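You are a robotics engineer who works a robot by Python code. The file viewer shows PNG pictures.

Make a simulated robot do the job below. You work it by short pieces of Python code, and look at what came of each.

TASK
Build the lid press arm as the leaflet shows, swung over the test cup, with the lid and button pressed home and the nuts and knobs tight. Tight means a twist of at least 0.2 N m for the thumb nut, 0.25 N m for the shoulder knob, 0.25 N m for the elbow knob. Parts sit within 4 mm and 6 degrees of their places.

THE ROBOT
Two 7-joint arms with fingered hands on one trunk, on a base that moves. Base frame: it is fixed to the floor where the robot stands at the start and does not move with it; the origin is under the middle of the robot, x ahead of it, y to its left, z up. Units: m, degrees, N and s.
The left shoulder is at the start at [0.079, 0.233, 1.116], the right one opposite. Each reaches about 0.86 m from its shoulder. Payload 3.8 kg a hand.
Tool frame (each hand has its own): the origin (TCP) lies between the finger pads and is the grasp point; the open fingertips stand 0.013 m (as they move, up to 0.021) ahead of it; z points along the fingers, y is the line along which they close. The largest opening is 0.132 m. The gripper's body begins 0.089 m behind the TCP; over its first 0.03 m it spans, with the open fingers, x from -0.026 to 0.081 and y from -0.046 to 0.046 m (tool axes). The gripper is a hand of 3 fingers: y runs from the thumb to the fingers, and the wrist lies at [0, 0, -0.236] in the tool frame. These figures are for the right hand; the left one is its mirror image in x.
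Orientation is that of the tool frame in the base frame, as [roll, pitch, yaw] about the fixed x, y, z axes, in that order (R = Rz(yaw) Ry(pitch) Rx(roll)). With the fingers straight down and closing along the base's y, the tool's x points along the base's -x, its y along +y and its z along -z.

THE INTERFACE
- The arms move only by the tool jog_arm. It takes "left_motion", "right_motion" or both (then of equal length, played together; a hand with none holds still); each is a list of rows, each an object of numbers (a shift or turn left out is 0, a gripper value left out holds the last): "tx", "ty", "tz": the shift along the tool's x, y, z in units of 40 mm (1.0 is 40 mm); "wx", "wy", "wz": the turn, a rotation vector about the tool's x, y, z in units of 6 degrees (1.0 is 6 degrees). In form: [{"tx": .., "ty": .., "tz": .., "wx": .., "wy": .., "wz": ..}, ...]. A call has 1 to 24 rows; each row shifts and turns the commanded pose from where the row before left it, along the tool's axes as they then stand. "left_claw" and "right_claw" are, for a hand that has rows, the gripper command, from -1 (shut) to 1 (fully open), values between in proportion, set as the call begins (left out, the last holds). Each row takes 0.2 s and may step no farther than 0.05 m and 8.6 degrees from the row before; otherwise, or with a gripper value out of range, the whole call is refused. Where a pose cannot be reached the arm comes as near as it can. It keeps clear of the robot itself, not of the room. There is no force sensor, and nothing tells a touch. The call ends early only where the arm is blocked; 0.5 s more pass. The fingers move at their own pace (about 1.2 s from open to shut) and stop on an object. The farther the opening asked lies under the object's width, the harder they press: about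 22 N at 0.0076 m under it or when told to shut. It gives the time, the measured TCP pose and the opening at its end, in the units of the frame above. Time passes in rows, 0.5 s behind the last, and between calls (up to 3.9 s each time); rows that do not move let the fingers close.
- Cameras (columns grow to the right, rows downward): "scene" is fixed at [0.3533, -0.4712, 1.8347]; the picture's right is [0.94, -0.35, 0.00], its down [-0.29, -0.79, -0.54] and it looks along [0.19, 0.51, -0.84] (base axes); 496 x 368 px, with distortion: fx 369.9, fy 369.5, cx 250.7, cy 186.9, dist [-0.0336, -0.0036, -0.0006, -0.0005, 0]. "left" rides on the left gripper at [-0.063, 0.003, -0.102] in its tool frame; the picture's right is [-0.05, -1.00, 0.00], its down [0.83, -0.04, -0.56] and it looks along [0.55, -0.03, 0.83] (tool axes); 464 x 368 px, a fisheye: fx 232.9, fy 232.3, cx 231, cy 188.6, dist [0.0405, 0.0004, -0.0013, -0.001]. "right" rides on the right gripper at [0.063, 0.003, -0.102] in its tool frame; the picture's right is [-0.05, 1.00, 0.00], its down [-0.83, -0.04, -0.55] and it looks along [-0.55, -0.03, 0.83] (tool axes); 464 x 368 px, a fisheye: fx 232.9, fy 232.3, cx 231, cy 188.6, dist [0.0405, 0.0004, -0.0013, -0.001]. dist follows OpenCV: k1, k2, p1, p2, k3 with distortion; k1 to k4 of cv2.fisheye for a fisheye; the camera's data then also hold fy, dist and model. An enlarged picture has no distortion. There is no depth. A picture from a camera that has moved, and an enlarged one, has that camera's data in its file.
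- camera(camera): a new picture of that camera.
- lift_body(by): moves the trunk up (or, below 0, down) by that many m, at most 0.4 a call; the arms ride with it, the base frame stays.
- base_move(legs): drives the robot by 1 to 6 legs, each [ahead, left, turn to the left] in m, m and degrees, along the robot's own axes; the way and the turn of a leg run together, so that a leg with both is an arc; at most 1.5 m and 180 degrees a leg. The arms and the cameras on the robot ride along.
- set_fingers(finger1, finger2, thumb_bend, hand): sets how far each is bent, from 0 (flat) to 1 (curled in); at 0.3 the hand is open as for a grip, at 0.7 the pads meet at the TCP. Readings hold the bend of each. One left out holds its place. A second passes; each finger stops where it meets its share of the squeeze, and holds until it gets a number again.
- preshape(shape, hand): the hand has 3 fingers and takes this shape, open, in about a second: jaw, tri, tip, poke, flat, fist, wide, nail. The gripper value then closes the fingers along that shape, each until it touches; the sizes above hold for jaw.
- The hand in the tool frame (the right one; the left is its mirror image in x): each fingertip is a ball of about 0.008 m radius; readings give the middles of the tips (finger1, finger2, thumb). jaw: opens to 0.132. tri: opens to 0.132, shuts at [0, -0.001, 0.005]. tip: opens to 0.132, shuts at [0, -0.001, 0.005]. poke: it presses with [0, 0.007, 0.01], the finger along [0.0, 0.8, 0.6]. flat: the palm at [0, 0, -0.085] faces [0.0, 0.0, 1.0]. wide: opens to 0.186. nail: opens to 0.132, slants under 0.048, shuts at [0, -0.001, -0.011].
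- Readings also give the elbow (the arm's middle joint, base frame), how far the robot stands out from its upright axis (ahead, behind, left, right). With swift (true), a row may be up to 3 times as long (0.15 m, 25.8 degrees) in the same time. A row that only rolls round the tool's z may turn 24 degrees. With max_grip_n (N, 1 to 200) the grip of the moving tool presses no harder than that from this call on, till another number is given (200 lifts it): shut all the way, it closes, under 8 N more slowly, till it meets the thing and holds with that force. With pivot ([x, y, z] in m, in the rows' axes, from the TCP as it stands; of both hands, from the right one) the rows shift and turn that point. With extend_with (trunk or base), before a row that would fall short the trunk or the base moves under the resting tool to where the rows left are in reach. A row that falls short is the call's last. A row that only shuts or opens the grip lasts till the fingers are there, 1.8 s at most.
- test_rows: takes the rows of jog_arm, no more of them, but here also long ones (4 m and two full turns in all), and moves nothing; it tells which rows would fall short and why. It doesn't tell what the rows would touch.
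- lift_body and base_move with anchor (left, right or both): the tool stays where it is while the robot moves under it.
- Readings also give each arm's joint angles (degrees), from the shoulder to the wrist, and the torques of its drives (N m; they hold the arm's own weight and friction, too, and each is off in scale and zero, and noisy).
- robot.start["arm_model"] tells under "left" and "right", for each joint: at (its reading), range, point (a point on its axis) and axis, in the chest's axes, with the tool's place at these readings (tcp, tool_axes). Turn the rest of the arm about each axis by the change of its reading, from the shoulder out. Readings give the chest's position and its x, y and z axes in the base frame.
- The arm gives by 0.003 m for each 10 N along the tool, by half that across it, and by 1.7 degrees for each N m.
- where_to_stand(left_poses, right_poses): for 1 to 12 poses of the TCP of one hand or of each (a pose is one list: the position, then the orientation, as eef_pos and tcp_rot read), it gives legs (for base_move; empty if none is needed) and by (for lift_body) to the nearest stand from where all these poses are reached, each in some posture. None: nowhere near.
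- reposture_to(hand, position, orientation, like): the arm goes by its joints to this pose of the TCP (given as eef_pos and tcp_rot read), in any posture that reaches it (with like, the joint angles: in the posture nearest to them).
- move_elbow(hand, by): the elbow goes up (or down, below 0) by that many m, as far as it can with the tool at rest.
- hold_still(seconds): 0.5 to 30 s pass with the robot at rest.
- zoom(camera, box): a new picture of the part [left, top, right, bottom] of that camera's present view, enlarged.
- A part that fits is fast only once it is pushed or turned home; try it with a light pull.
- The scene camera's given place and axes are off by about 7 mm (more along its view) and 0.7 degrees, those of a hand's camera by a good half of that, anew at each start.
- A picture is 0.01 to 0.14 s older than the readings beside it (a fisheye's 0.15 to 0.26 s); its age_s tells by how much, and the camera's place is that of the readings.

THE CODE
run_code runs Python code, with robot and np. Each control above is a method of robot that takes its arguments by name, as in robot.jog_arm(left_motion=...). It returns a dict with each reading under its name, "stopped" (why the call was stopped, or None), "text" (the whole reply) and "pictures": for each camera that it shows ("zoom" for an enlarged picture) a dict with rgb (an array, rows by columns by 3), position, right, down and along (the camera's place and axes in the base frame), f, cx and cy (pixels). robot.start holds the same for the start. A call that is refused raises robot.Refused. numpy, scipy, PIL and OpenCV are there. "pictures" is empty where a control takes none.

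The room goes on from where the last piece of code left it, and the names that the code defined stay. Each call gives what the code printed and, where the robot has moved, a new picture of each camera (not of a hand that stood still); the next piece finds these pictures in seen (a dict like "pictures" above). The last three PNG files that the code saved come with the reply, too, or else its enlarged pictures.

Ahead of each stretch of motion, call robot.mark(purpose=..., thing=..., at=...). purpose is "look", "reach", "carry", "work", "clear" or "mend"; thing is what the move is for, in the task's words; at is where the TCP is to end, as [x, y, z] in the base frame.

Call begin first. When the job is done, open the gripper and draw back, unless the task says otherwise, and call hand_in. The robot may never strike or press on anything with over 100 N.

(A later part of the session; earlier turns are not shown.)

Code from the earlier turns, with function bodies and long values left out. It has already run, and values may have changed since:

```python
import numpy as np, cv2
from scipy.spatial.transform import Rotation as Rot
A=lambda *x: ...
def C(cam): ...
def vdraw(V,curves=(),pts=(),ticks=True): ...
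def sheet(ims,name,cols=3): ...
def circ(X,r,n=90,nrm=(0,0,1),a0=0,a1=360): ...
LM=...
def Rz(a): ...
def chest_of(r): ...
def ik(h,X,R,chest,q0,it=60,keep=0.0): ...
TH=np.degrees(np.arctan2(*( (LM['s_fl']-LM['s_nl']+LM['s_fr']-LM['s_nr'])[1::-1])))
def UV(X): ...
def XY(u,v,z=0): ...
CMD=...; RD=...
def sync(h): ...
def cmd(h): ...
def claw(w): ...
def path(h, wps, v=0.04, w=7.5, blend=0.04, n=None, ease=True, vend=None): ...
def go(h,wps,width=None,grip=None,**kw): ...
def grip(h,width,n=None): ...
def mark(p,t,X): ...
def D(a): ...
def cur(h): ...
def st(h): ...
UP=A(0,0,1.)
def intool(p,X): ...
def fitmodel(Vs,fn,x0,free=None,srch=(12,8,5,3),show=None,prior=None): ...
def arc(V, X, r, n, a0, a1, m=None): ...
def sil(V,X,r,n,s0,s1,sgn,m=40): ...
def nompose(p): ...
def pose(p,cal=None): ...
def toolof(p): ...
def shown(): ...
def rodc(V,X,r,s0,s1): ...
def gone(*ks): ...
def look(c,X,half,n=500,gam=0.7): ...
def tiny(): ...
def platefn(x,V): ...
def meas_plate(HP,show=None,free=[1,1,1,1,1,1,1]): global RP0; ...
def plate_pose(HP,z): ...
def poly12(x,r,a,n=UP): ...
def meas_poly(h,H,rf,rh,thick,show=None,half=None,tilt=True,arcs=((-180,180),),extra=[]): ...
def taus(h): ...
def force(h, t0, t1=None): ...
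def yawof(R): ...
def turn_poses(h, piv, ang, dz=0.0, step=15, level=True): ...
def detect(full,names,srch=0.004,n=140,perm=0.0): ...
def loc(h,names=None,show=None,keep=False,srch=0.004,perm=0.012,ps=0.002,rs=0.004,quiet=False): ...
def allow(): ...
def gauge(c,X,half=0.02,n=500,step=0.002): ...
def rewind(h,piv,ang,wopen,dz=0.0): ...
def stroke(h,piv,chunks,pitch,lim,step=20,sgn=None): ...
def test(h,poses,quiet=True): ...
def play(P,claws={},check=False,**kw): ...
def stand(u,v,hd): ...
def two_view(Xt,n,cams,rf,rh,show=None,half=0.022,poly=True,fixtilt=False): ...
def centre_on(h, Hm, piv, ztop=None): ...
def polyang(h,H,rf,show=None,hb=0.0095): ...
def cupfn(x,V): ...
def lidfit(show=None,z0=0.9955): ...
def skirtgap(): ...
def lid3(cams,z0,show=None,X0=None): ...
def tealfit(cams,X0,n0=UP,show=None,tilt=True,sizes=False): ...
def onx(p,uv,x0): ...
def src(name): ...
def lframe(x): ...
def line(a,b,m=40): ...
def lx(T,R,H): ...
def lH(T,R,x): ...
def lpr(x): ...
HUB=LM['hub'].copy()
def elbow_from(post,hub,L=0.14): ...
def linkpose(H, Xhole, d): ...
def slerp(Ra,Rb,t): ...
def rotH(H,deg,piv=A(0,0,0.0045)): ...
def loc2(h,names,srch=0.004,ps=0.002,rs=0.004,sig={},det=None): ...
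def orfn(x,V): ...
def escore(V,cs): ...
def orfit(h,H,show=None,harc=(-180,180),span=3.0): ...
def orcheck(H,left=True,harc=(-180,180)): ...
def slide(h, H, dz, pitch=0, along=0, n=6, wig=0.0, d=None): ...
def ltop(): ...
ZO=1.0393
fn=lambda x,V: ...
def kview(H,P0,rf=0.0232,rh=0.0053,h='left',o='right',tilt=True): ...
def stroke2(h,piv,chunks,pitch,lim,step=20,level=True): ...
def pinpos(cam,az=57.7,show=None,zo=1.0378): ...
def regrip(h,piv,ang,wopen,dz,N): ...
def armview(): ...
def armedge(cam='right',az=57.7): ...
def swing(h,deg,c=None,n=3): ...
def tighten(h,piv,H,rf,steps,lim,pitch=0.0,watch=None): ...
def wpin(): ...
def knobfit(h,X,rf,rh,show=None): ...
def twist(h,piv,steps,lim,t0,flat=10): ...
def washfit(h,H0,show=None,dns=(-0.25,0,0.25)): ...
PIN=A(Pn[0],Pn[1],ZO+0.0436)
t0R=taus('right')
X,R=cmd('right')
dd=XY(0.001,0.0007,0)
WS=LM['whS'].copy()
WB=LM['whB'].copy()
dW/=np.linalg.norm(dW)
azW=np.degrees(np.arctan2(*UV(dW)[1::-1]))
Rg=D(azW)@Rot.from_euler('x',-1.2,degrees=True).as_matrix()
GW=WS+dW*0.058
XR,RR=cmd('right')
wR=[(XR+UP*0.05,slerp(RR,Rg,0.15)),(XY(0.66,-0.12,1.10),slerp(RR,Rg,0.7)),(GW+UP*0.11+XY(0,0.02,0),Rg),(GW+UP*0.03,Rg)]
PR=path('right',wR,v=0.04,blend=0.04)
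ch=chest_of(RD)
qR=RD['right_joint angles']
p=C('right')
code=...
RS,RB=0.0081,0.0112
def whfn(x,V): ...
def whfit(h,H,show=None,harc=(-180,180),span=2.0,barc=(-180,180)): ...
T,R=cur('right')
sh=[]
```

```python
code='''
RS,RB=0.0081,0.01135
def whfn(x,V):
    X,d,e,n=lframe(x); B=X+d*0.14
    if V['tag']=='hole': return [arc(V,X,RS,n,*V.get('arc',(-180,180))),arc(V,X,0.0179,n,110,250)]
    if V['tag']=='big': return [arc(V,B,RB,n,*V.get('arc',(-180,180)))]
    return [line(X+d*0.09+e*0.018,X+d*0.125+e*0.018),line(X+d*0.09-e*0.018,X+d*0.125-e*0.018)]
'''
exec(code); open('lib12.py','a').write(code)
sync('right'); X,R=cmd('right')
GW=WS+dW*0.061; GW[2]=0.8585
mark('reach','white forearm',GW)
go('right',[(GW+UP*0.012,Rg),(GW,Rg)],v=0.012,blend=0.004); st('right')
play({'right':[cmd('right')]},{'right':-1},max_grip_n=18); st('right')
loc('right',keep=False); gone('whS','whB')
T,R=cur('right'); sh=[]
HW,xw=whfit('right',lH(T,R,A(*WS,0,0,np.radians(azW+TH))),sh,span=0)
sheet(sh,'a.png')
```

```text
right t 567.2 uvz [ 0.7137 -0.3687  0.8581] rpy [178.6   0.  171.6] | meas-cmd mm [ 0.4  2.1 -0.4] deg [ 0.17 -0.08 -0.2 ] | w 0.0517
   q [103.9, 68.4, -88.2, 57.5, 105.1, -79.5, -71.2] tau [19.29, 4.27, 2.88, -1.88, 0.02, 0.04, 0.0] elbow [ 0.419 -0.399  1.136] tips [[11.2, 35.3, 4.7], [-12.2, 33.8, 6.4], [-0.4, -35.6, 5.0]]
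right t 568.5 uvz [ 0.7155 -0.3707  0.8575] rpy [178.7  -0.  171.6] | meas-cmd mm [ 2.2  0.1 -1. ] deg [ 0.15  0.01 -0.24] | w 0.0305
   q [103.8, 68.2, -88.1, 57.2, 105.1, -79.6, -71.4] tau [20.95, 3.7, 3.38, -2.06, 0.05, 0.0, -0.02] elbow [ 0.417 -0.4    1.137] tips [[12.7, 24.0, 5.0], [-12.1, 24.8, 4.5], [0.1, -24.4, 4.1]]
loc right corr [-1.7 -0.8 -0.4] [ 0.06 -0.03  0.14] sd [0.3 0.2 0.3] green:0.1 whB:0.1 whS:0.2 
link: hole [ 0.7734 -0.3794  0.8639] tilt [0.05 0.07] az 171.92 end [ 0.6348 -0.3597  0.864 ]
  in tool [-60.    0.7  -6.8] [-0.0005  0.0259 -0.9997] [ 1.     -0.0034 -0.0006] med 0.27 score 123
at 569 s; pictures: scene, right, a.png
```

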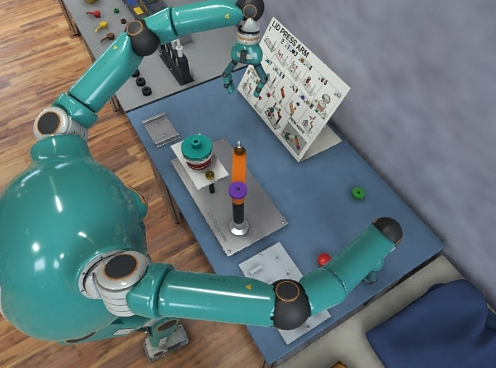

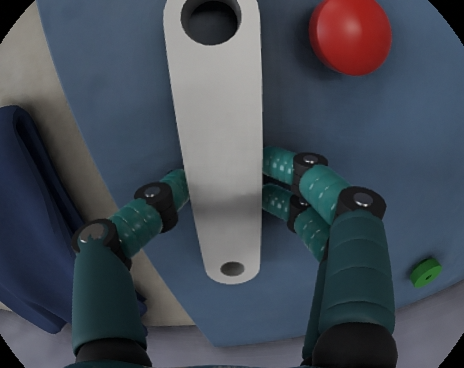

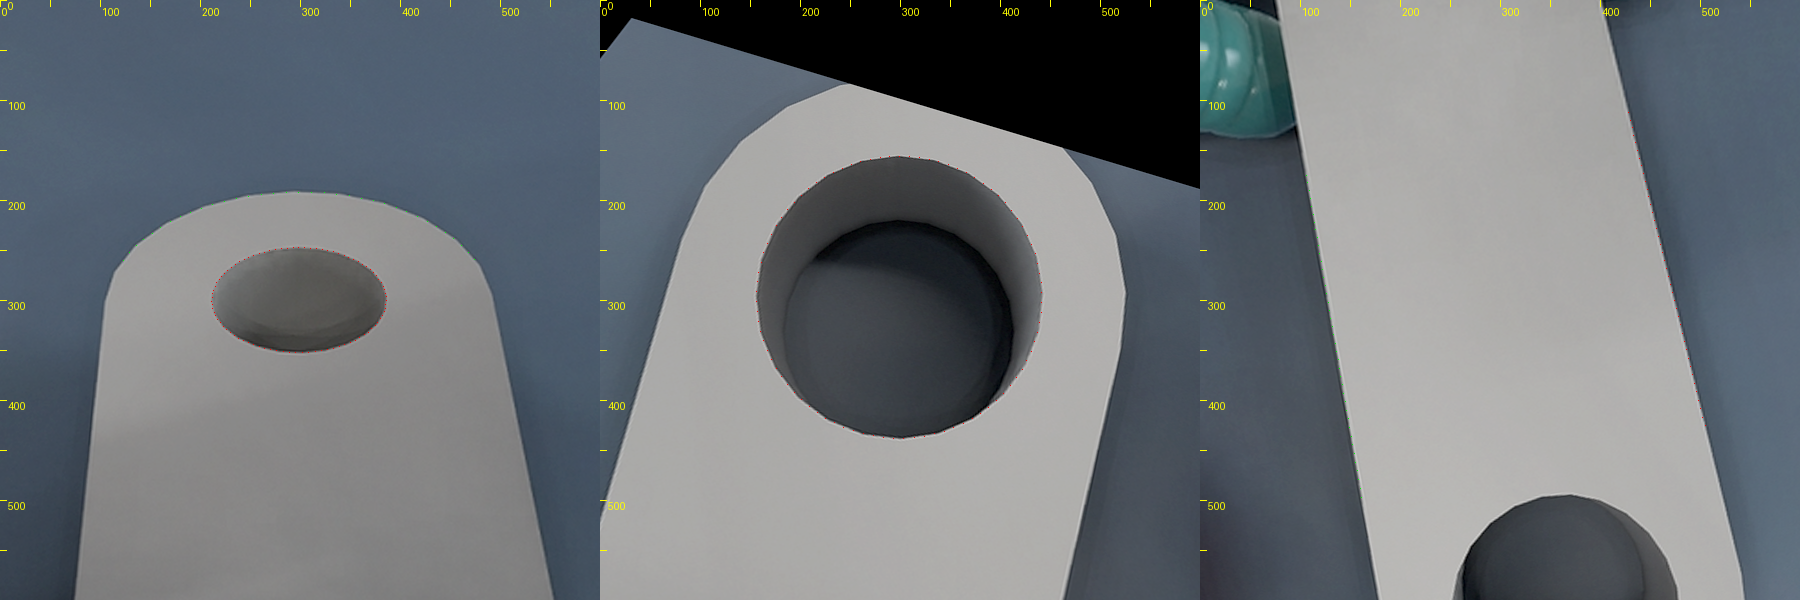

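```python
sync('right'); X,R=cmd('right')
dH=HUB-PIN; dH[2]=0; dH/=np.linalg.norm(dH); print(np.degrees(np.arctan2(*UV(dH)[1::-1])))
Xt,Rt=linkpose(HW,PIN+UP*0.034,dH)
wR=[(X+UP*0.10,R),(XY(0.66,-0.22,1.12),slerp(R,Rt,0.35)),(XY(0.58,-0.03,1.145),slerp(R,Rt,0.8)),(Xt+UP*0.028,Rt),(Xt,Rt)]
P=path('right',wR,v=0.034,blend=0.04)
for Xp,Rp in P: print(UV(Xp).round(3),'small bottom',UV(Xp+Rp@(HW[0]-HW[1]*0.024)).round(3),'big',UV(Xp+Rp@(HW[0]+HW[2]*0.14)).round(3))
mark('carry','white forearm',Xt)
play({'right':P},check=True); st('right')
loc('right',keep=False); loc('left',keep=False)
sh=[]; HW,xw=whfit('right',HW,sh)
Xh,d,e,n=lframe(xw); print('bottom off',(UV(Xh-n*0.024-PIN)*1000).round(1),'big off',(UV(Xh+d*0.14-HUB)*1000).round(1))
V=look('left',PIN+UP*0.01,0.04,n=600); sh.append(vdraw(V,[circ(PIN,0.003),circ(Xh,0.0081),circ(Xh-n*0.024,0.018)]))
V=look('right',PIN-UP*0.01,0.04,n=600); sh.append(vdraw(V,[circ(PIN,0.003),circ(PIN-UP*0.0436+UP*0.004,0.016)]))
sheet(sh,'a.png')
```

```text
126.55695237125305
[ 0.714 -0.371  0.866] small bottom [ 0.773 -0.379  0.848] big [ 0.635 -0.36   0.872]
[ 0.714 -0.371  0.891] small bottom [ 0.773 -0.379  0.874] big [ 0.635 -0.36   0.898]
[ 0.714 -0.371  0.925] small bottom [ 0.773 -0.379  0.907] big [ 0.635 -0.359  0.932]
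[ 0.711 -0.363  0.957] small bottom [ 0.771 -0.372  0.94 ] big [ 0.632 -0.352  0.964]
[ 0.705 -0.345  0.985] small bottom [ 0.764 -0.356  0.968] big [ 0.626 -0.33   0.992]
[ 0.697 -0.323  1.009] small bottom [ 0.755 -0.336  0.992] big [ 0.619 -0.305  1.016]
[ 0.689 -0.301  1.033] small bottom [ 0.747 -0.316  1.016] big [ 0.612 -0.279  1.04 ]
[ 0.681 -0.278  1.057] small bottom [ 0.738 -0.296  1.04 ] big [ 0.605 -0.254  1.064]
[ 0.673 -0.256  1.081] small bottom [ 0.729 -0.276  1.064] big [ 0.598 -0.228  1.088]
[ 0.664 -0.233  1.104] small bottom [ 0.72  -0.256  1.087] big [ 0.591 -0.202  1.111]
[ 0.654 -0.205  1.12 ] small bottom [ 0.708 -0.231  1.102] big [ 0.581 -0.17   1.126]
[ 0.641 -0.174  1.126] small bottom [ 0.693 -0.203  1.109] big [ 0.571 -0.136  1.133]
[ 0.628 -0.144  1.13 ] small bottom [ 0.679 -0.175  1.113] big [ 0.56  -0.101  1.137]
[ 0.615 -0.113  1.134] small bottom [ 0.664 -0.147  1.117] big [ 0.55  -0.066  1.141]
[ 0.602 -0.082  1.138] small bottom [ 0.649 -0.119  1.121] big [ 0.54  -0.031  1.145]
[ 0.589 -0.051  1.142] small bottom [ 0.633 -0.091  1.125] big [0.53  0.004 1.149]
[ 0.576 -0.02   1.143] small bottom [ 0.618 -0.062  1.126] big [0.52  0.038 1.15 ]
[0.563 0.011 1.142] small bottom [ 0.603 -0.033  1.125] big [0.509 0.071 1.149]
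[0.55  0.043 1.141] small bottom [ 0.588 -0.003  1.123] big [0.499 0.104 1.147]
[0.537 0.074 1.138] small bottom [0.573 0.026 1.121] big [0.489 0.138 1.145]
[0.532 0.084 1.119] small bottom [0.568 0.035 1.101] big [0.485 0.148 1.125]
[0.532 0.084 1.11 ] small bottom [0.568 0.035 1.093] big [0.485 0.148 1.117]
right t 573.3 uvz [0.5315 0.0877 1.109 ] rpy [178.5   0.1 126.4] | meas-cmd mm [-0.8  4.2 -1.1] deg [ 0.01 -0.07  0.  ] | w 0.0299
   q [144.4, 38.0, -83.1, 83.7, 122.0, -93.5, 40.9] tau [19.64, 3.47, 3.23, -3.75, -0.04, 0.09, -0.03] elbow [ 0.44  -0.199  1.304] tips [[12.7, 24.0, 5.0], [-12.1, 24.8, 4.5], [-0.3, -23.2, 4.1]]
loc right corr [ 0.5 -0.5  0.8] [-0.15 -0.04  0.03] sd [0.3 0.3 0.3] s_fl:0.1 s_nr:0.1 green:0.1 hub:0.1 
loc left corr [-0.5 -1.   0.1] [0.07 0.07 0.  ] sd [0.3 0.2 0.2] s_nl:0.2 s_fl:0.2 t1:0.1 green:0.1 bush:0.1 stR:0.1 hub:0.0 
link: hole [0.5689 0.0395 1.1181] tilt [-0.01  0.76] az 126.37 end [0.4859 0.1522 1.1166]
  in tool [-60.    1.6  -7.9] [ 0.0072  0.0338 -0.9994] [1.     0.     0.0072] med 0.30 score 86
bottom off [ 0.6  3.7 11.2] big off [ 0.8  4.5 98.7]
at 573 s; pictures: scene, right, a.png
```

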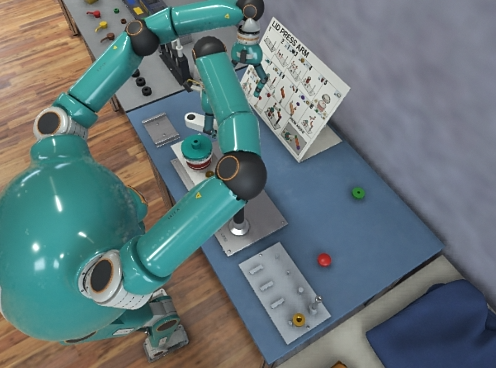

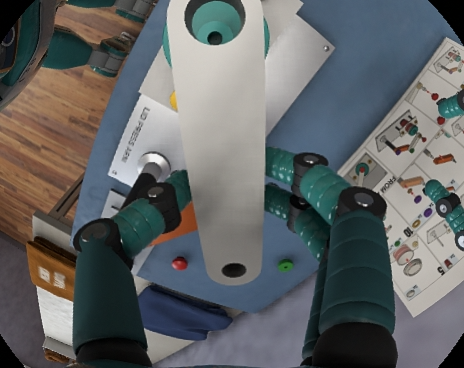

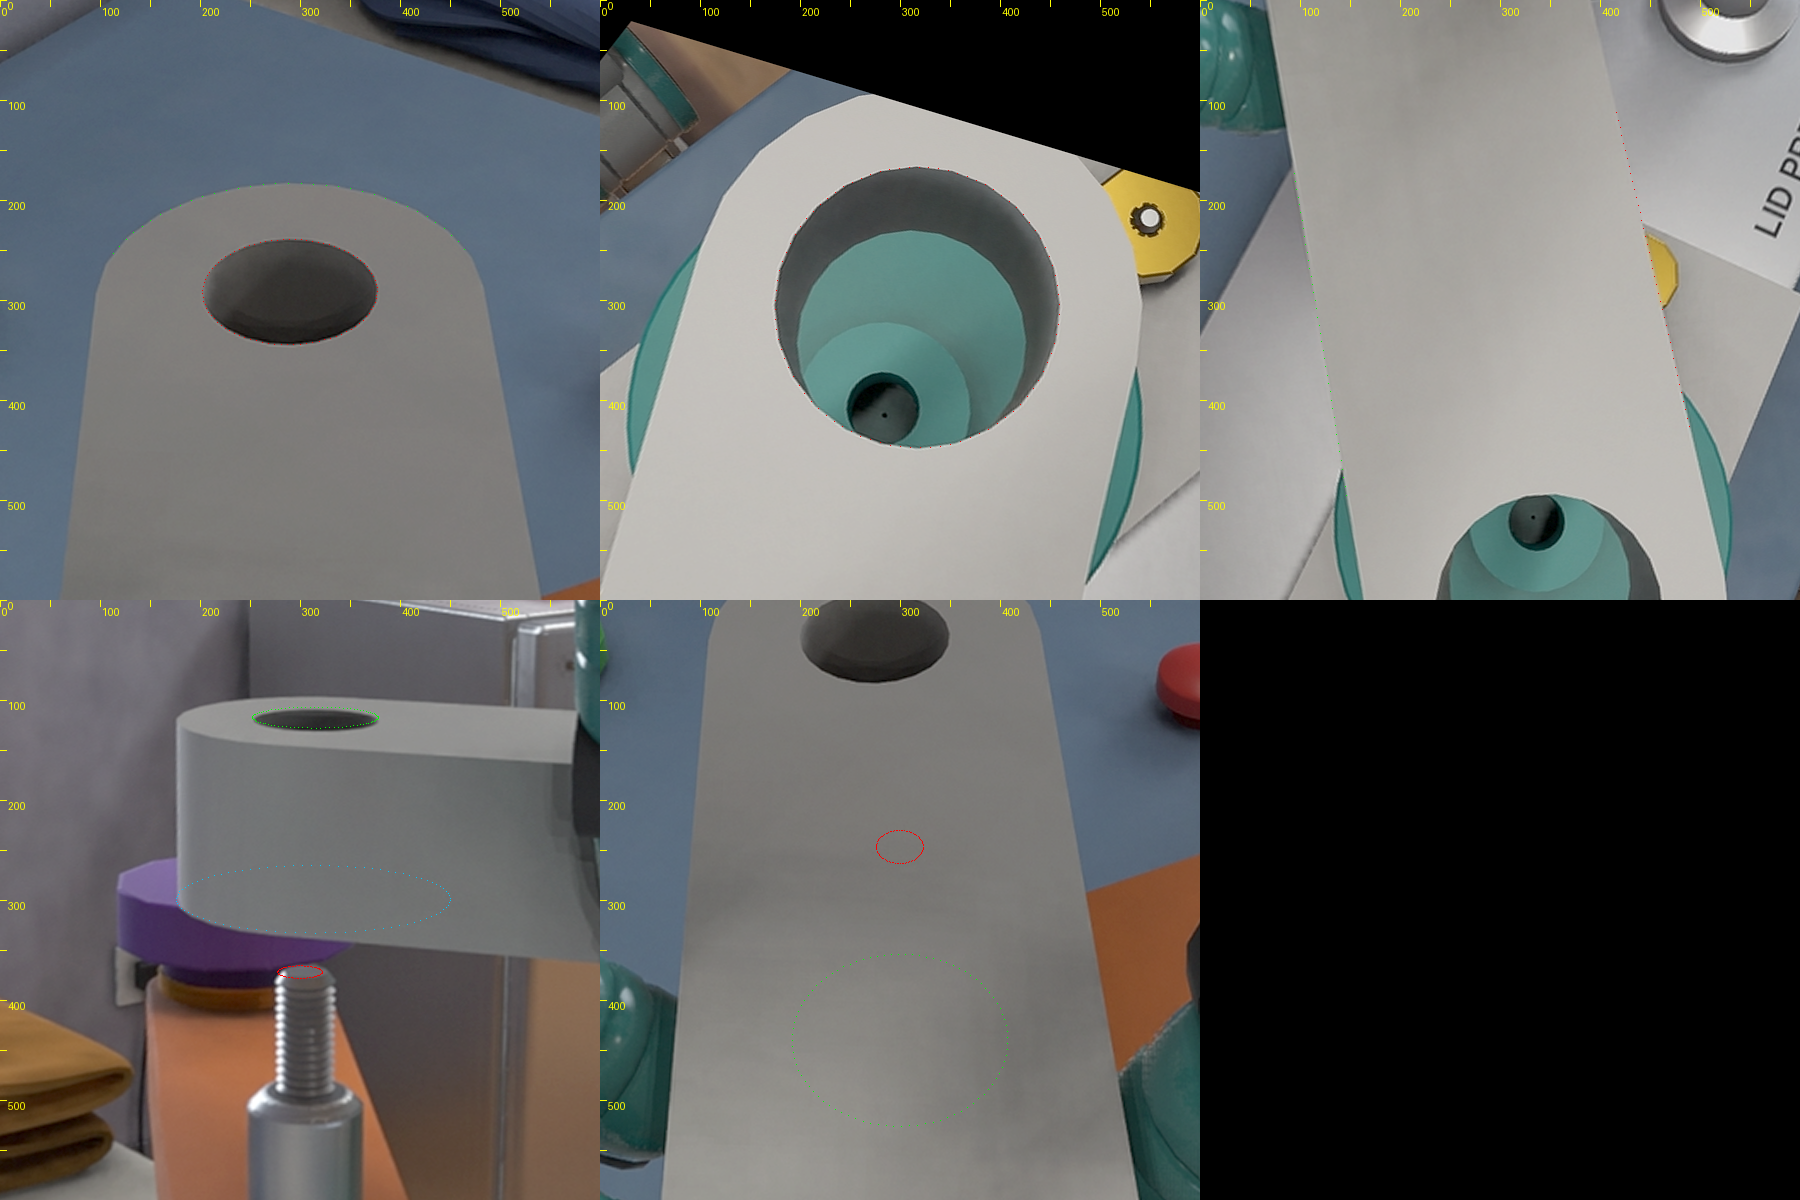

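```python
sh=[]; Pn=pinpos('left',az=58.0,show=sh,zo=ZO); PIN=A(Pn[0],Pn[1],ZO+0.0436)
dH=HUB-PIN; dH[2]=0; dH/=np.linalg.norm(dH)
sync('right')
Xt,Rt=linkpose(HW,A(PIN[0],PIN[1],1.0695+0.024),dH)
go('right',[(Xt+UP*0.02,Rt),(Xt,Rt)],v=0.009,blend=0.003); st('right')
def whcheck(H,harc=(-180,180),zl=None):
    loc('right',keep=False); loc('left',keep=False,quiet=True)
    sh=[]; H,xw=whfit('right',H,sh,harc=harc,span=1.0)
    Xh,d,e,n=lframe(xw); off=Xh-n*0.024-PIN; ob=Xh+d*0.14-HUB
    print('bottom z %.4f along %.2f across %.2f'%((Xh-n*0.024)[2],off@dH*1000,off@np.cross(UP,dH)*1000),'| big end up %.2f deg, roll %.2f'%(np.degrees(np.arcsin(d[2])),np.degrees(np.arcsin(e[2]))),'| big to hub along %.2f across %.2f'%(ob@dH*1000,ob@np.cross(UP,dH)*1000))
    V=look('left',Xh-UP*0.02,0.035,n=600); Pb=A(PIN[0],PIN[1],ZO)
    sh[2]=vdraw(V,[circ(PIN,0.003),circ(Xh,0.0081),circ(Xh-n*0.024,0.018),sil(V,Pb+UP*0.022,0.008,UP,0,0.016,1),sil(V,Pb+UP*0.022,0.008,UP,0,0.016,-1)])
    sheet(sh,'a.png'); return H,xw
HW,xw=whcheck(HW)
```

```text
left pin [0.5677 0.0359 1.0393] az 58.11 r 7.88 to hub 139.0 med 0.25
right t 574.6 uvz [0.5301 0.0827 1.0844] rpy [178.3  -0.6 126.4] | meas-cmd mm [-0.8 -0.7 -1.6] deg [ 0.03  0.26 -0.11] | w 0.0294
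   q [143.2, 39.6, -84.8, 87.9, 121.6, -89.6, 41.9] tau [20.42, 3.66, 3.51, -3.85, -0.13, 0.06, 0.0] elbow [ 0.443 -0.211  1.298] tips [[12.7, 24.0, 5.0], [-12.1, 24.8, 4.5], [-0.3, -23.2, 4.1]]
loc right corr [0.5 0.3 0.6] [-0.03 -0.07  0.11] sd [0.2 0.3 0.3] s_fl:0.0 s_nr:0.0 green:0.0 hub:0.0 
link: hole [0.5677 0.0354 1.0924] tilt [ 0.07 -0.13] az 126.47 end [0.4844 0.148  1.0927]
  in tool [-60.1   1.6  -7.8] [ 0.0067  0.0307 -0.9995] [ 1.     -0.0003  0.0067] med 0.27 score 93
bottom z 1.0684 along -0.29 across 0.34 | big end up 0.14 deg, roll -0.02 | big to hub along 0.61 across 0.41
at 575 s; pictures: scene, right, a.png
```

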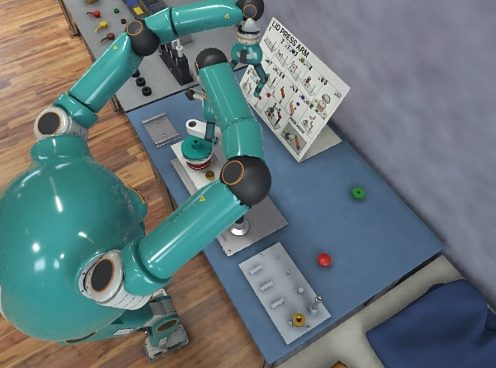

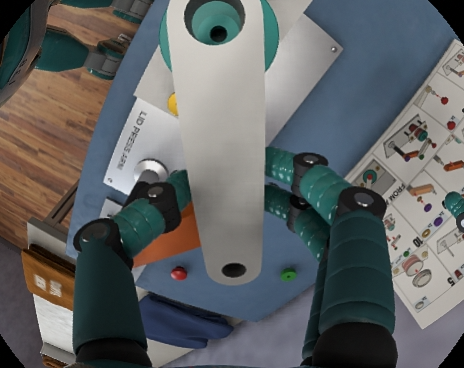

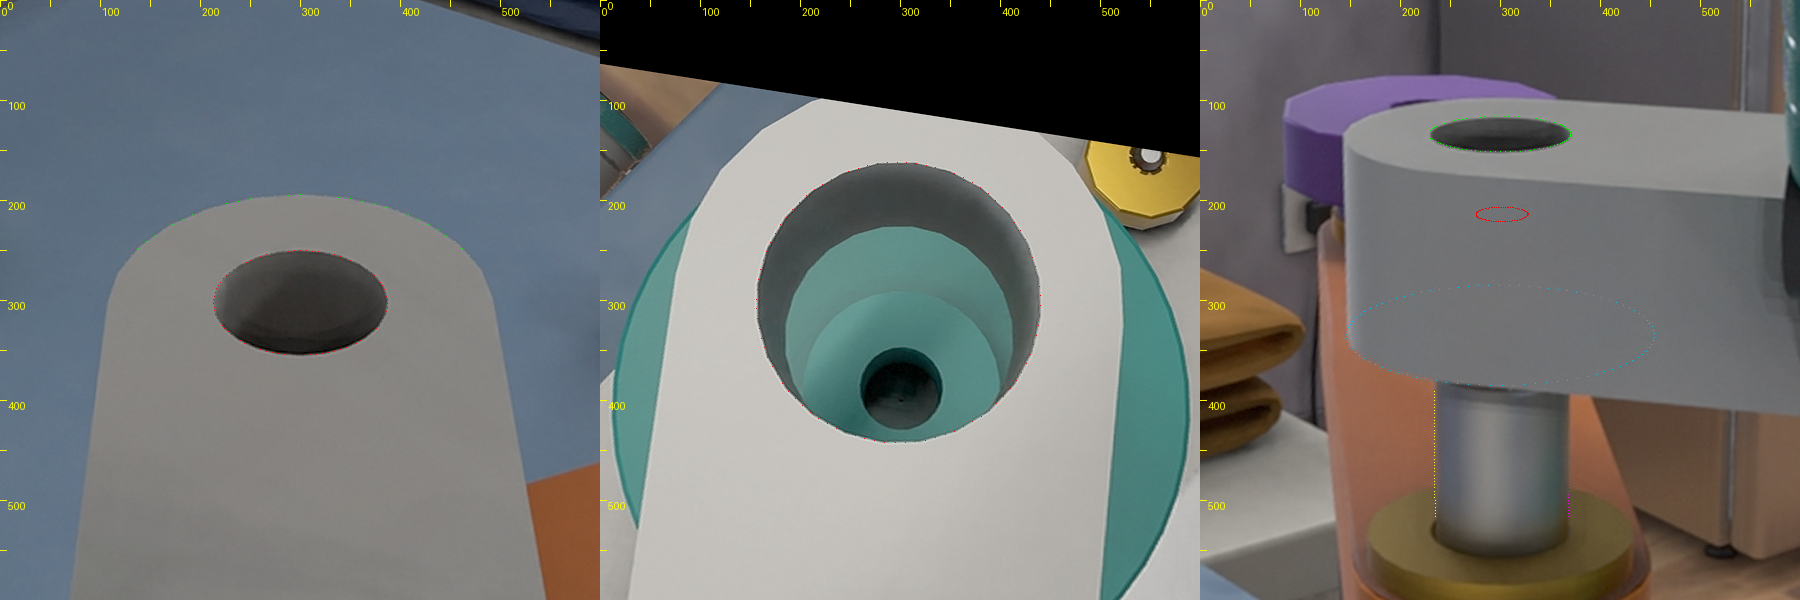

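```python
t0R=taus('right')
X,R=cmd('right'); CMD['right']=(X,R)
mark('carry','white forearm',X-UP*0.025)
Pb=HW[0]-HW[1]*0.02; B=X+R@Pb; e=np.cross(UP,dH); P=[]
for a,c,b in [(0.2,-0.3,1.5),(0.6,-0.3,3.0),(-0.1,-0.3,4.2),(0.6,-0.3,5.4),(0.2,-0.3,6.6)]:
    Ri=Rot.from_rotvec(e*np.radians(-0.6)).as_matrix()@R; P.append((B+dH*a*0.001+e*c*0.001-UP*b*0.001-Ri@Pb,Ri))
play({'right':P},{'right':-1},max_grip_n=22); st('right'); print(force('right',t0R))
HW,xw=whcheck(HW)
```

```text
right t 575.9 uvz [0.5307 0.0835 1.0791] rpy [178.4  -1.  126.4] | meas-cmd mm [-0.4 -0.1 -0.9] deg [-0.25  0.27 -0.07] | w 0.0298
   q [142.5, 39.7, -84.8, 88.3, 121.3, -89.1, 42.0] tau [20.08, 3.02, 3.63, -3.57, -0.11, 0.05, 0.03] elbow [ 0.446 -0.209  1.294] tips [[12.7, 24.0, 5.0], [-12.1, 24.8, 4.5], [-0.3, -23.2, 4.1]]
(array([ 0.3, -0.2,  0.6]), 0.03)
loc right corr [ 0.1 -0.4  0.2] [ 0.02 -0.03  0.07] sd [0.2 0.3 0.3] s_fl:0.0 s_nr:0.1 green:0.1 hub:0.0 
link: hole [0.5677 0.0355 1.0861] tilt [ 0.37 -0.8 ] az 126.52 end [0.4844 0.148  1.0881]
  in tool [-60.1   1.5  -7.7] [ 0.0019  0.0248 -0.9997] [ 1.     -0.0012  0.0019] med 0.29 score 93
bottom z 1.0621 along 0.07 across 0.15 | big end up 0.86 deg, roll -0.18 | big to hub along 0.65 across 0.40
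at 576 s; pictures: scene, right, a.png
```

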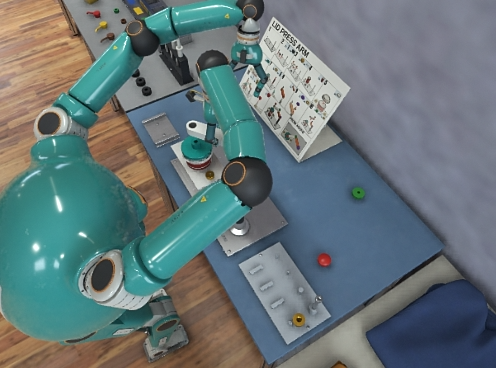

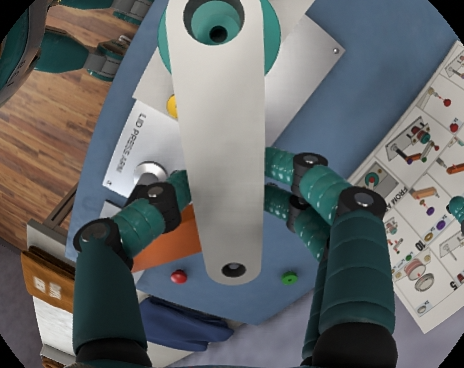

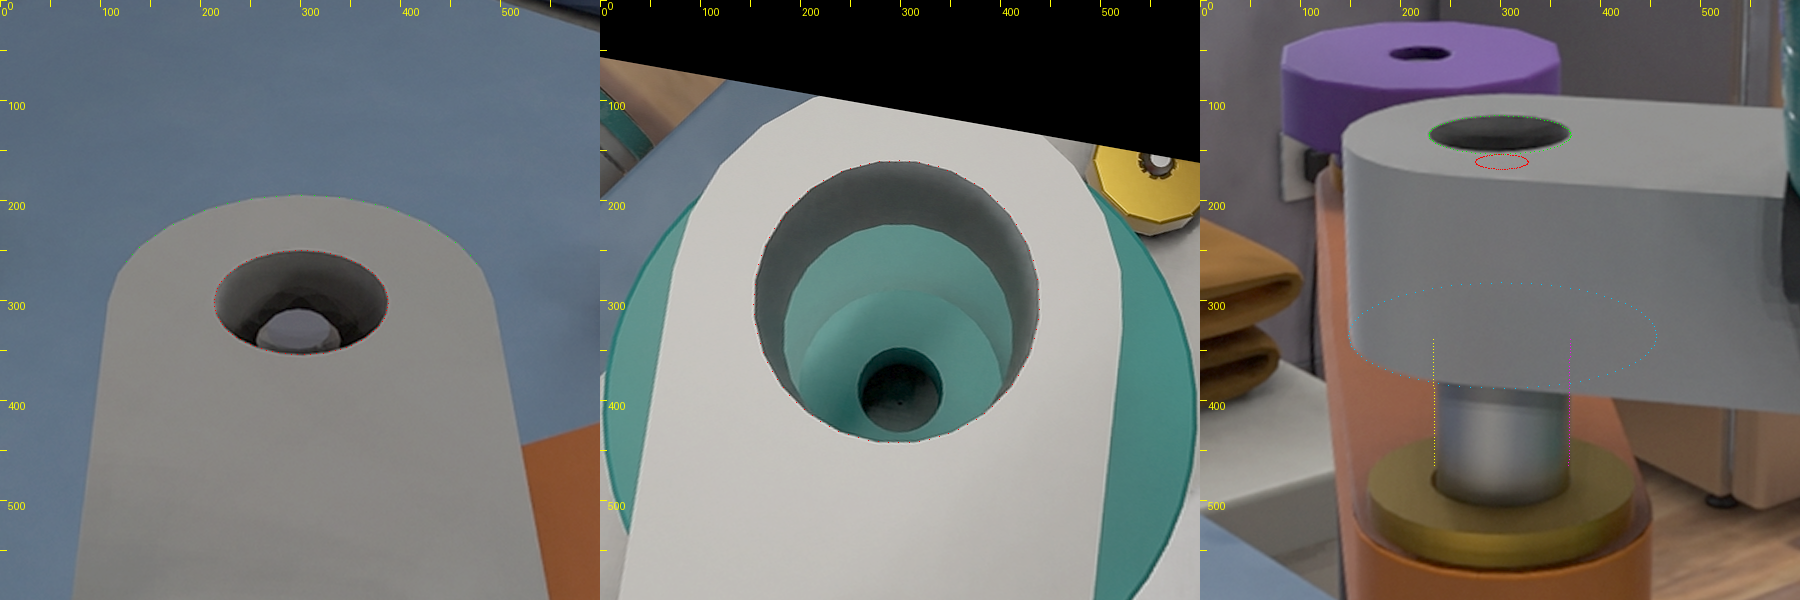

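```python
slide('right',HW,0.009,pitch=0.4,n=5,d=dH); print(force('right',t0R))
HW2,xw=whcheck(HW,harc=(-120,120))
zb=xw[2]-0.024
if abs(HW2[1][0]-HW[1][0])<0.02 and zb<1.056:
    HW=HW2
    slide('right',HW,zb-1.0433+0.0003,pitch=0.2,n=5,d=dH); print(force('right',t0R))
    HW,xw=whcheck(HW,harc=(-110,110))
st('right')
```

```text
(array([ 0. , -0.3,  1. ]), 0.02)
loc right corr [-0.4 -0.4 -0.5] [-0.1  -0.02 -0.08] sd [0.2 0.2 0.3] s_fl:0.1 s_nr:0.1 green:0.1 stR:0.1 hub:0.0 
link: hole [0.5676 0.0357 1.0766] tilt [ 0.11 -0.3 ] az 126.57 end [0.4842 0.1481 1.0773]
  in tool [-60.1   1.5  -7.7] [ 0.0029  0.029  -0.9996] [ 1.     -0.0016  0.0029] med 0.30 score 95
bottom z 1.0526 along 0.03 across 0.17 | big end up 0.30 deg, roll -0.09 | big to hub along 0.86 across 0.51
(array([1.1, 1.6, 2.2]), 0.04)
loc right corr [ 0.6  0.3 -1.6] [-0.   -0.04 -0.05] sd [0.2 0.2 0.3] s_fl:0.1 s_nr:0.1 green:0.0 stR:0.1 hub:0.0 
link: hole [0.5675 0.0357 1.0673] tilt [-0.04  0.25] az 126.74 end [0.4837 0.1479 1.0667]
  in tool [-60.    1.7  -8.2] [ 0.0114  0.0333 -0.9994] [ 0.9999 -0.0042  0.0112] med 0.27 score 94
bottom z 1.0433 along -0.08 across 0.37 | big end up -0.23 deg, roll 0.11 | big to hub along 0.97 across 1.03
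right t 578.7 uvz [0.5306 0.0831 1.0595] rpy [178.2  -0.4 126.5] | meas-cmd mm [-0.5 -0.7 -1.3] deg [-0.07  0.12  0.06] | w 0.0293
   q [141.1, 39.8, -85.4, 90.8, 119.5, -87.1, 43.3] tau [18.62, 3.54, 3.2, -2.79, -0.01, -0.39, 0.05] elbow [ 0.447 -0.211  1.285] tips [[12.7, 24.0, 5.0], [-12.1, 23.3, 5.9], [-0.3, -23.2, 4.1]]
at 579 s; pictures: scene, right, a.png
```

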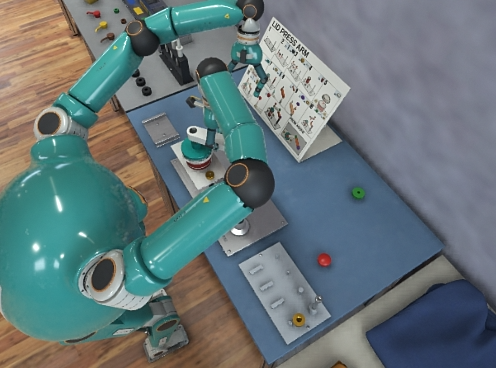

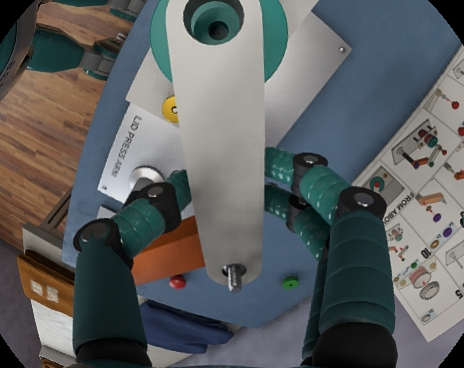

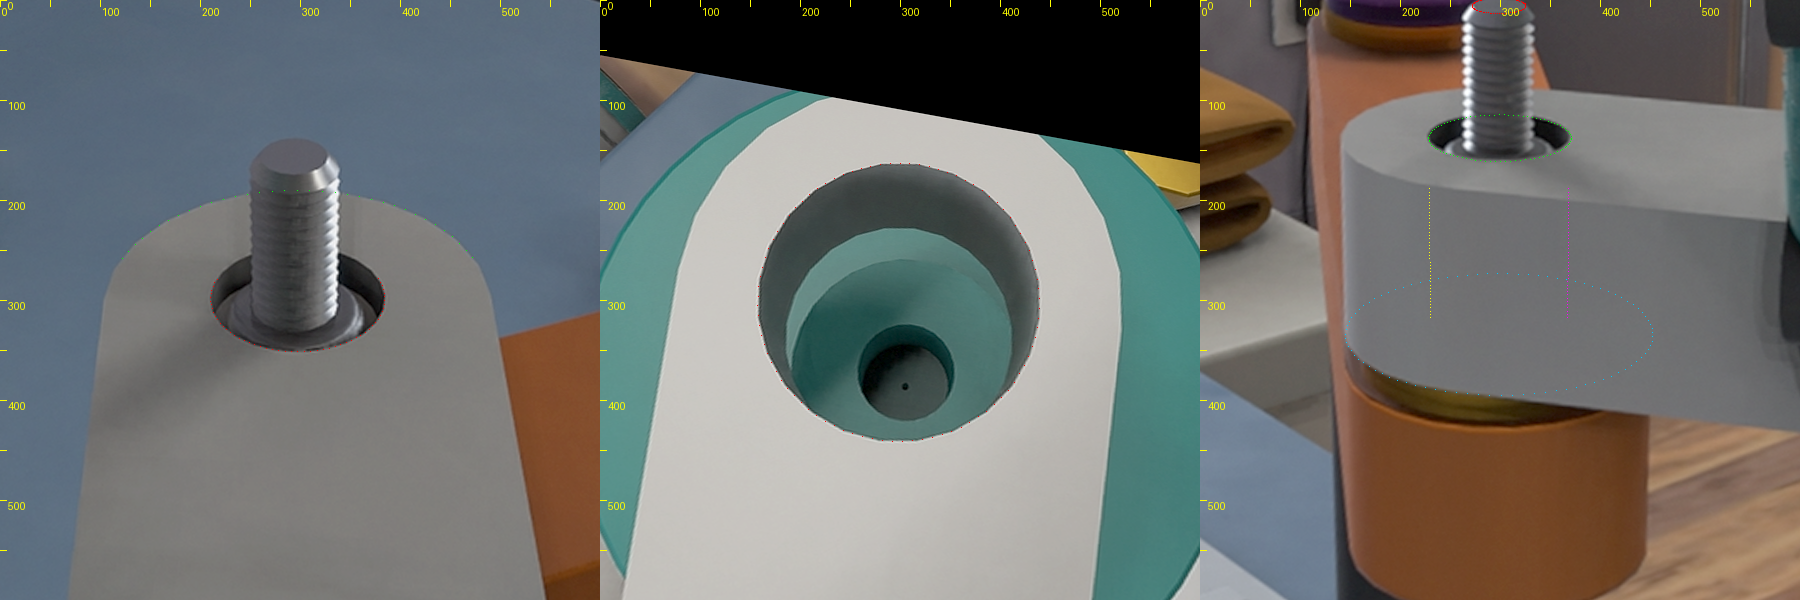

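```python
X,R=cmd('right'); e=np.cross(UP,dH)
mark('work','white forearm',X)
Q=Rz(-0.35); Xn=PIN+Q@(X-PIN)-dH*0.0013+UP*0.0005
play({'right':[((X+Xn)/2,Rz(-0.17)@R),(Xn,Q@R)]}); print(force('right',t0R))
HW,xw=whcheck(HW,harc=(-110,110))
```

```text
(array([-0.5,  2.1,  0.5]), 0.04)
loc right corr [-0.9  0.5 -0.7] [ 0.04 -0.1   0.35] sd [0.2 0.2 0.3] s_fl:0.0 s_nr:0.1 green:0.1 stR:0.1 hub:0.0 
link: hole [0.5677 0.0357 1.0674] tilt [-0.22  0.33] az 126.90 end [0.4837 0.1476 1.0664]
  in tool [-59.9   1.8  -8.4] [ 0.0145  0.0319 -0.9994] [ 0.9999 -0.0058  0.0143] med 0.26 score 93
bottom z 1.0434 along -0.32 across 0.14 | big end up -0.40 deg, roll 0.02 | big to hub along 0.80 across 1.25
at 579 s; pictures: scene, a.png
```

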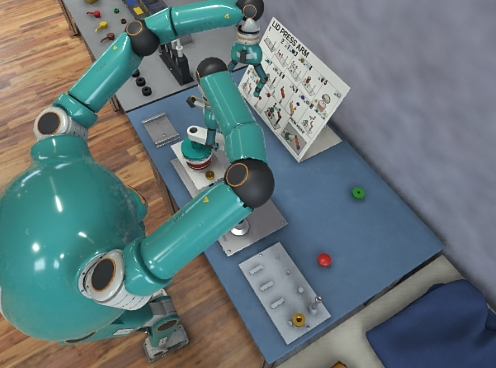

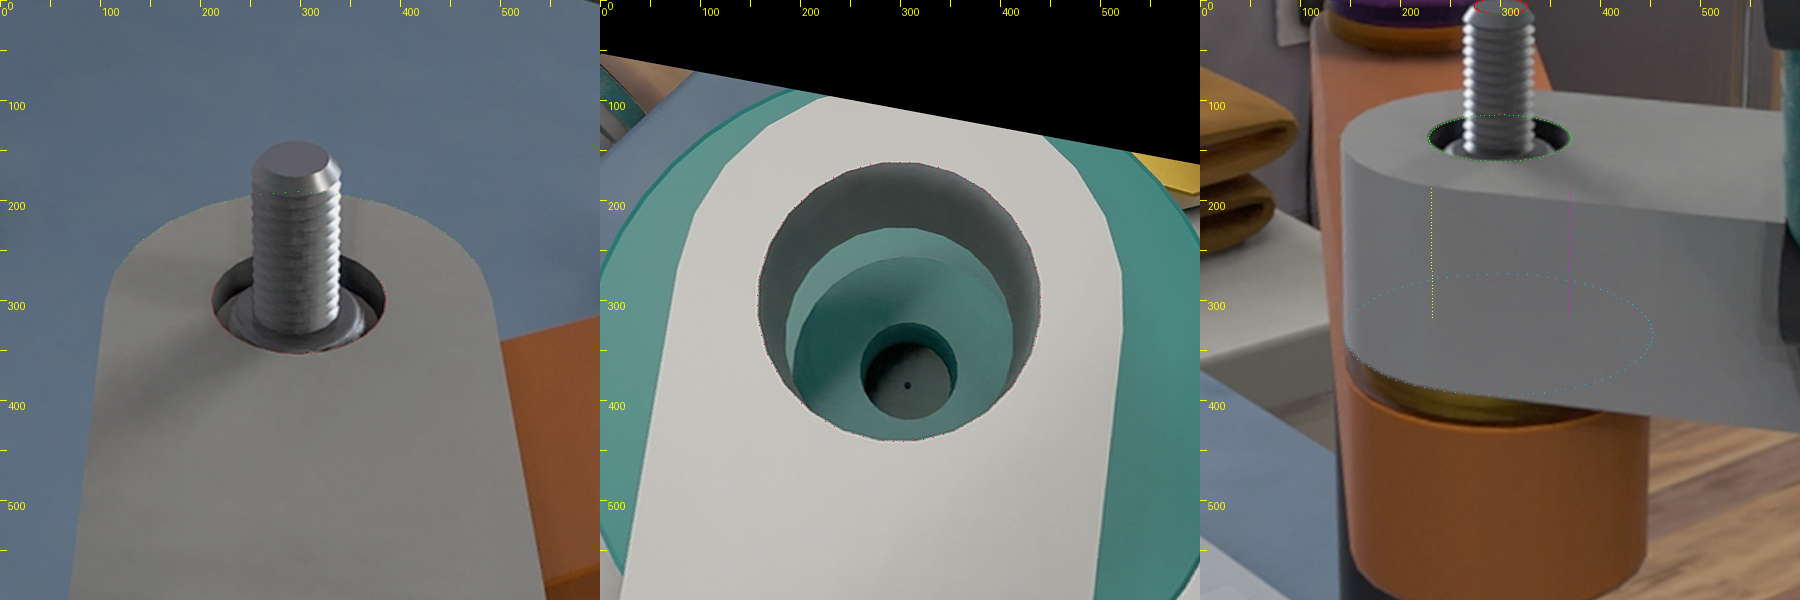

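```python
X,R=cmd('right'); mark('clear','white forearm',X+UP*0.06)
grip('right',0.054,12)
HW0=HW
loc('right',keep=False,quiet=True); T,R_=cur('right'); HWf,xw=whfit('right',lH(T,R_,xw),None,harc=(-110,110),span=1.0)
Xh,d,e,n=lframe(xw); ob=Xh+d*0.14-HUB; print('big to hub along %.2f across %.2f'%(ob@dH*1000,ob@np.cross(UP,dH)*1000))
b=RD['robot x, y, heading']; B0=A(b[0],b[1],0); c,Rc=chest_of(RD)
def chest_at(u,v,hd):
    Q=Rz(TH+hd-b[2]); return XY(u,v,0)+Q@(c-B0),Q@Rc
qR=RD['right_joint angles']; qL=RD['left_joint angles']
GK=LM['green'].copy()
for S in [(0.175,0.02,12),(0.19,0.02,6),(0.18,0.0,8)]:
    ch=chest_at(*S); print(S)
    for nm,h,Xp,yws in [('green','right',GK,(150,200,250)),('pin','right',PIN,(300,200,60)),('bush','right',LM['bush'],(130,180,230)),('rod','right',LM['rod'],(130,180,230)),('hubhi','right',A(HUB[0],HUB[1],1.21),(130,180,230)),('hublo','right',A(HUB[0],HUB[1],1.08),(130,180,230)),('pinL','left',PIN,(240,))]:
        print('  ',nm,[(yw,)+tuple((lambda r:(r[0].round(0).astype(int).tolist(),round(float(r[1]),3)))(ik(h,Xp,D(yw),ch,qR if h=='right' else qL))) for yw in yws])
tiny()
```

```text
link: hole [0.5674 0.0363 1.0679] tilt [-0.96  1.6 ] az 126.89 end [0.4834 0.1482 1.0634]
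  in tool [-58.1   2.3  -9. ] [ 0.0393  0.0348 -0.9986] [ 0.9991 -0.0152  0.0388] med 0.26 score 95
big to hub along 1.41 across 1.09
(0.175, 0.02, 12)
   green [(150, [109, 59, -94, 54, 107, -79, -31], 0.0), (200, [107, 59, -89, 54, 104, -81, -81], 0.0), (250, [105, 59, -85, 54, 101, -82, -130], 0.0)]
   pin [(300, [124, 54, -59, 111, 116, -105, -108], 0.0), (200, [135, 58, -73, 111, 121, -96, -13], 0.0), (60, [154, 60, -97, 111, 130, -83, 118], 0.0)]
   bush [(130, [108, 147, -103, 138, 95, -74, -16], 0.0), (180, [89, 145, -93, 139, 101, -62, -68], 0.0), (230, [62, 147, -77, 138, 111, -46, -123], 0.0)]
   rod [(130, [128, 139, -96, 129, 104, -97, -12], 0.0), (180, [123, 139, -93, 129, 105, -95, -63], 0.0), (230, [120, 139, -91, 129, 106, -93, -113], 0.0)]
   hubhi [(130, [158, 38, -78, 84, 136, -102, 59], 0.0), (180, [153, 36, -70, 84, 132, -106, 13], 0.0), (230, [148, 34, -62, 84, 127, -110, -33], 0.0)]
   hublo [(130, [149, 39, -82, 104, 128, -85, 67], 0.0), (180, [143, 38, -75, 104, 123, -90, 21], 0.0), (230, [138, 36, -68, 104, 119, -95, -26], 0.0)]
   pinL [(240, [147, 36, -85, 93, -54, 88, 44], 0.0)]
(0.19, 0.02, 6)
   green [(150, [111, 50, -92, 50, 106, -80, -32], 0.0), (200, [109, 50, -88, 50, 102, -82, -82], 0.0), (250, [107, 50, -85, 50, 100, -83, -131], 0.0)]
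   pin [(300, [126, 47, -58, 108, 115, -105, -109], 0.0), (200, [136, 51, -72, 108, 120, -96, -14], 0.0), (60, [154, 53, -96, 108, 131, -82, 116], 0.0)]
   bush [(130, [119, 140, -108, 139, 93, -79, -12], 0.0), (180, [98, 138, -94, 139, 98, -68, -63], 0.0), (230, [97, 138, -93, 139, 98, -67, -113], 0.0)]
   rod [(130, [126, 131, -95, 129, 105, -93, -10], 0.0), (180, [121, 131, -91, 129, 106, -91, -61], 0.0), (230, [117, 131, -88, 129, 107, -90, -111], 0.0)]
   hubhi [(130, [160, 32, -76, 81, 136, -101, 57], 0.0), (180, [155, 30, -68, 81, 131, -105, 11], 0.0), (230, [150, 28, -60, 81, 126, -110, -35], 0.0)]
   hublo [(130, [150, 32, -80, 100, 128, -85, 65], 0.0), (180, [145, 31, -74, 100, 123, -90, 19], 0.0), (230, [139, 29, -67, 100, 119, -95, -28], 0.0)]
   pinL [(240, [148, 44, -86, 101, -53, 86, 50], 0.0)]
(0.18, 0.0, 8)
   green [(150, [110, 50, -93, 48, 106, -80, -31], 0.0), (200, [109, 50, -88, 48, 103, -82, -81], 0.0), (250, [107, 50, -85, 48, 100, -83, -131], 0.0)]
   pin [(300, [126, 46, -60, 105, 114, -105, -109], 0.0), (200, [136, 50, -73, 105, 120, -96, -14], 0.0), (60, [154, 51, -96, 105, 131, -82, 117], 0.0)]
   bush [(130, [121, 140, -109, 141, 92, -80, -8], 0.0), (180, [96, 138, -92, 141, 98, -67, -59], 0.0), (230, [94, 138, -90, 141, 98, -66, -109], 0.0)]
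   rod [(130, [126, 131, -95, 131, 106, -93, -6], 0.0), (180, [121, 131, -91, 131, 107, -91, -57], 0.0), (230, [117, 131, -87, 131, 108, -90, -107], 0.0)]
   hubhi [(130, [159, 30, -77, 77, 135, -102, 56], 0.0), (180, [155, 29, -69, 77, 130, -106, 10], 0.0), (230, [150, 26, -62, 76, 125, -110, -36], 0.0)]
   hublo [(130, [150, 31, -81, 97, 127, -85, 64], 0.0), (180, [144, 30, -75, 97, 122, -90, 18], 0.0), (230, [139, 28, -68, 97, 118, -96, -29], 0.0)]
   pinL [(240, [147, 45, -86, 100, -54, 87, 46], 0.0)]
at 580 s; pictures: scene, right
```

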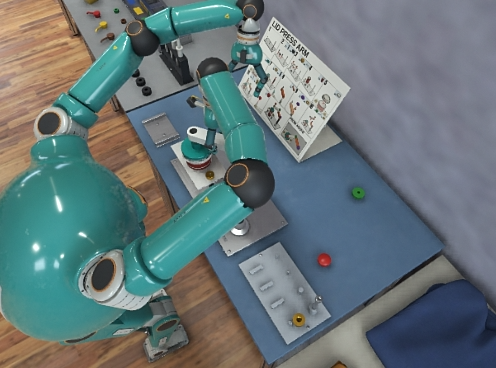

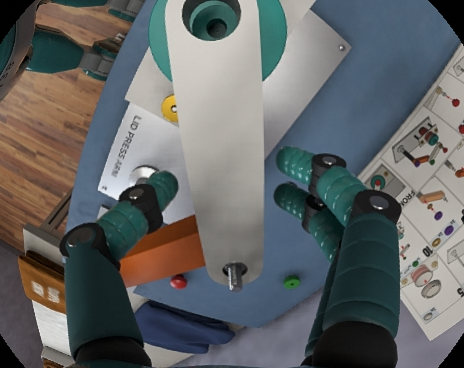

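```python
S=(0.175,0.02,12); Q=Rz(TH+S[2]-b[2]); BF=XY(S[0],S[1],0)
toW=lambda X:B0+Q.T@(X-BF)
V=look('scene',GK,0.035,n=600)
fn=lambda x,V:[poly12(x[:3],x[4],np.degrees(x[3]))]
rs=[fitmodel([V],fn,[*GK,np.radians(a),0.0195],free=[1,1,0,1,1],srch=(16,10,6,4,3)) for a in (0,10,20)]
x,m=min(rs,key=lambda r:r[1]); aG=(np.degrees(x[3])-TH)%30; print(UV(x[:3]),aG,x[4],m)
ywG=265+((aG-265+15)%30-15); print(ywG)
RG=D(ywG); Xw_=toW(GK+UP*0.12+XY(-0.01,0,0)); Rw_=Q.T@RG
sync('right'); X,R=cmd('right')
wR=[(X+UP*0.062,R),(XY(0.66,-0.10,1.12),slerp(R,Rw_,0.55)),(Xw_,Rw_)]
P=path('right',wR,v=0.04,w=8.2,blend=0.02)
for a in P: print(UV(a[0]).round(3))
mark('reach','elbow knob',GK)
play({'right':P},{'right':claw(0.056)},check=True); st('right')
stand(*S); st('right'); st('left'); tiny()
```

```text
[ 0.8818 -0.1741  0.8575] 22.418779931547874 0.019380302830764654 0.26370512158649123
262.4187799315479
[0.532 0.082 1.069]
[0.532 0.082 1.099]
[0.54  0.069 1.121]
[0.552 0.053 1.121]
[0.567 0.032 1.121]
[0.582 0.01  1.121]
[ 0.598 -0.012  1.121]
[ 0.613 -0.033  1.12 ]
[ 0.628 -0.055  1.12 ]
[ 0.643 -0.076  1.12 ]
[ 0.658 -0.099  1.118]
[ 0.669 -0.126  1.101]
[ 0.68  -0.154  1.081]
[ 0.69  -0.182  1.06 ]
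[ 0.701 -0.211  1.039]
[ 0.711 -0.239  1.019]
[ 0.721 -0.267  0.998]
[ 0.729 -0.289  0.983]
[ 0.732 -0.296  0.978]
right t 584.6 uvz [ 0.7314 -0.2959  0.9766] rpy [ 179.8   -0.1 -110. ] | meas-cmd mm [-0.3 -0.1 -0.9] deg [ 0.02  0.25 -0.21] | w 0.0548
   q [113.1, 61.5, -77.2, 53.8, 98.1, -96.8, -142.3] tau [22.69, 3.53, 2.94, -0.64, -0.2, 0.02, -0.01] elbow [ 0.445 -0.359  1.174] tips [[11.4, 35.1, 5.1], [-12.3, 36.1, 5.8], [0.1, -37.7, 4.1]]
stand [0.1766 0.0184 0.    ] 11.987279429766943
right t 586.3 uvz [ 0.8737 -0.1732  0.979 ] rpy [179.9  -0.  -97.7] | meas-cmd mm [0. 0. 0.] deg [0. 0. 0.] | w 0.0548
   q [113.2, 61.6, -77.2, 53.9, 98.0, -96.8, -142.2] tau [22.67, 2.85, 2.97, -0.95, -0.1, 0.03, -0.02] elbow [ 0.604 -0.3    1.176] tips [[11.4, 35.1, 5.1], [-12.3, 36.1, 5.8], [0.1, -37.7, 4.1]]
left t 586.3 uvz [0.7163 0.2989 1.0839] rpy [-179.9  -13.9 -125.7] | meas-cmd mm [0. 0. 0.] deg [0. 0. 0.] | w 0.0595
   q [130.4, 50.0, -87.1, 51.5, -57.3, 105.6, -14.0] tau [15.2, 4.13, 5.47, -1.27, 0.17, -0.03, -0.04] elbow [0.466 0.409 1.24 ] tips [[-11.6, 38.8, 4.9], [12.0, 38.0, 5.0], [0.6, -38.7, 4.3]]
at 586 s; pictures: scene, right, left
```

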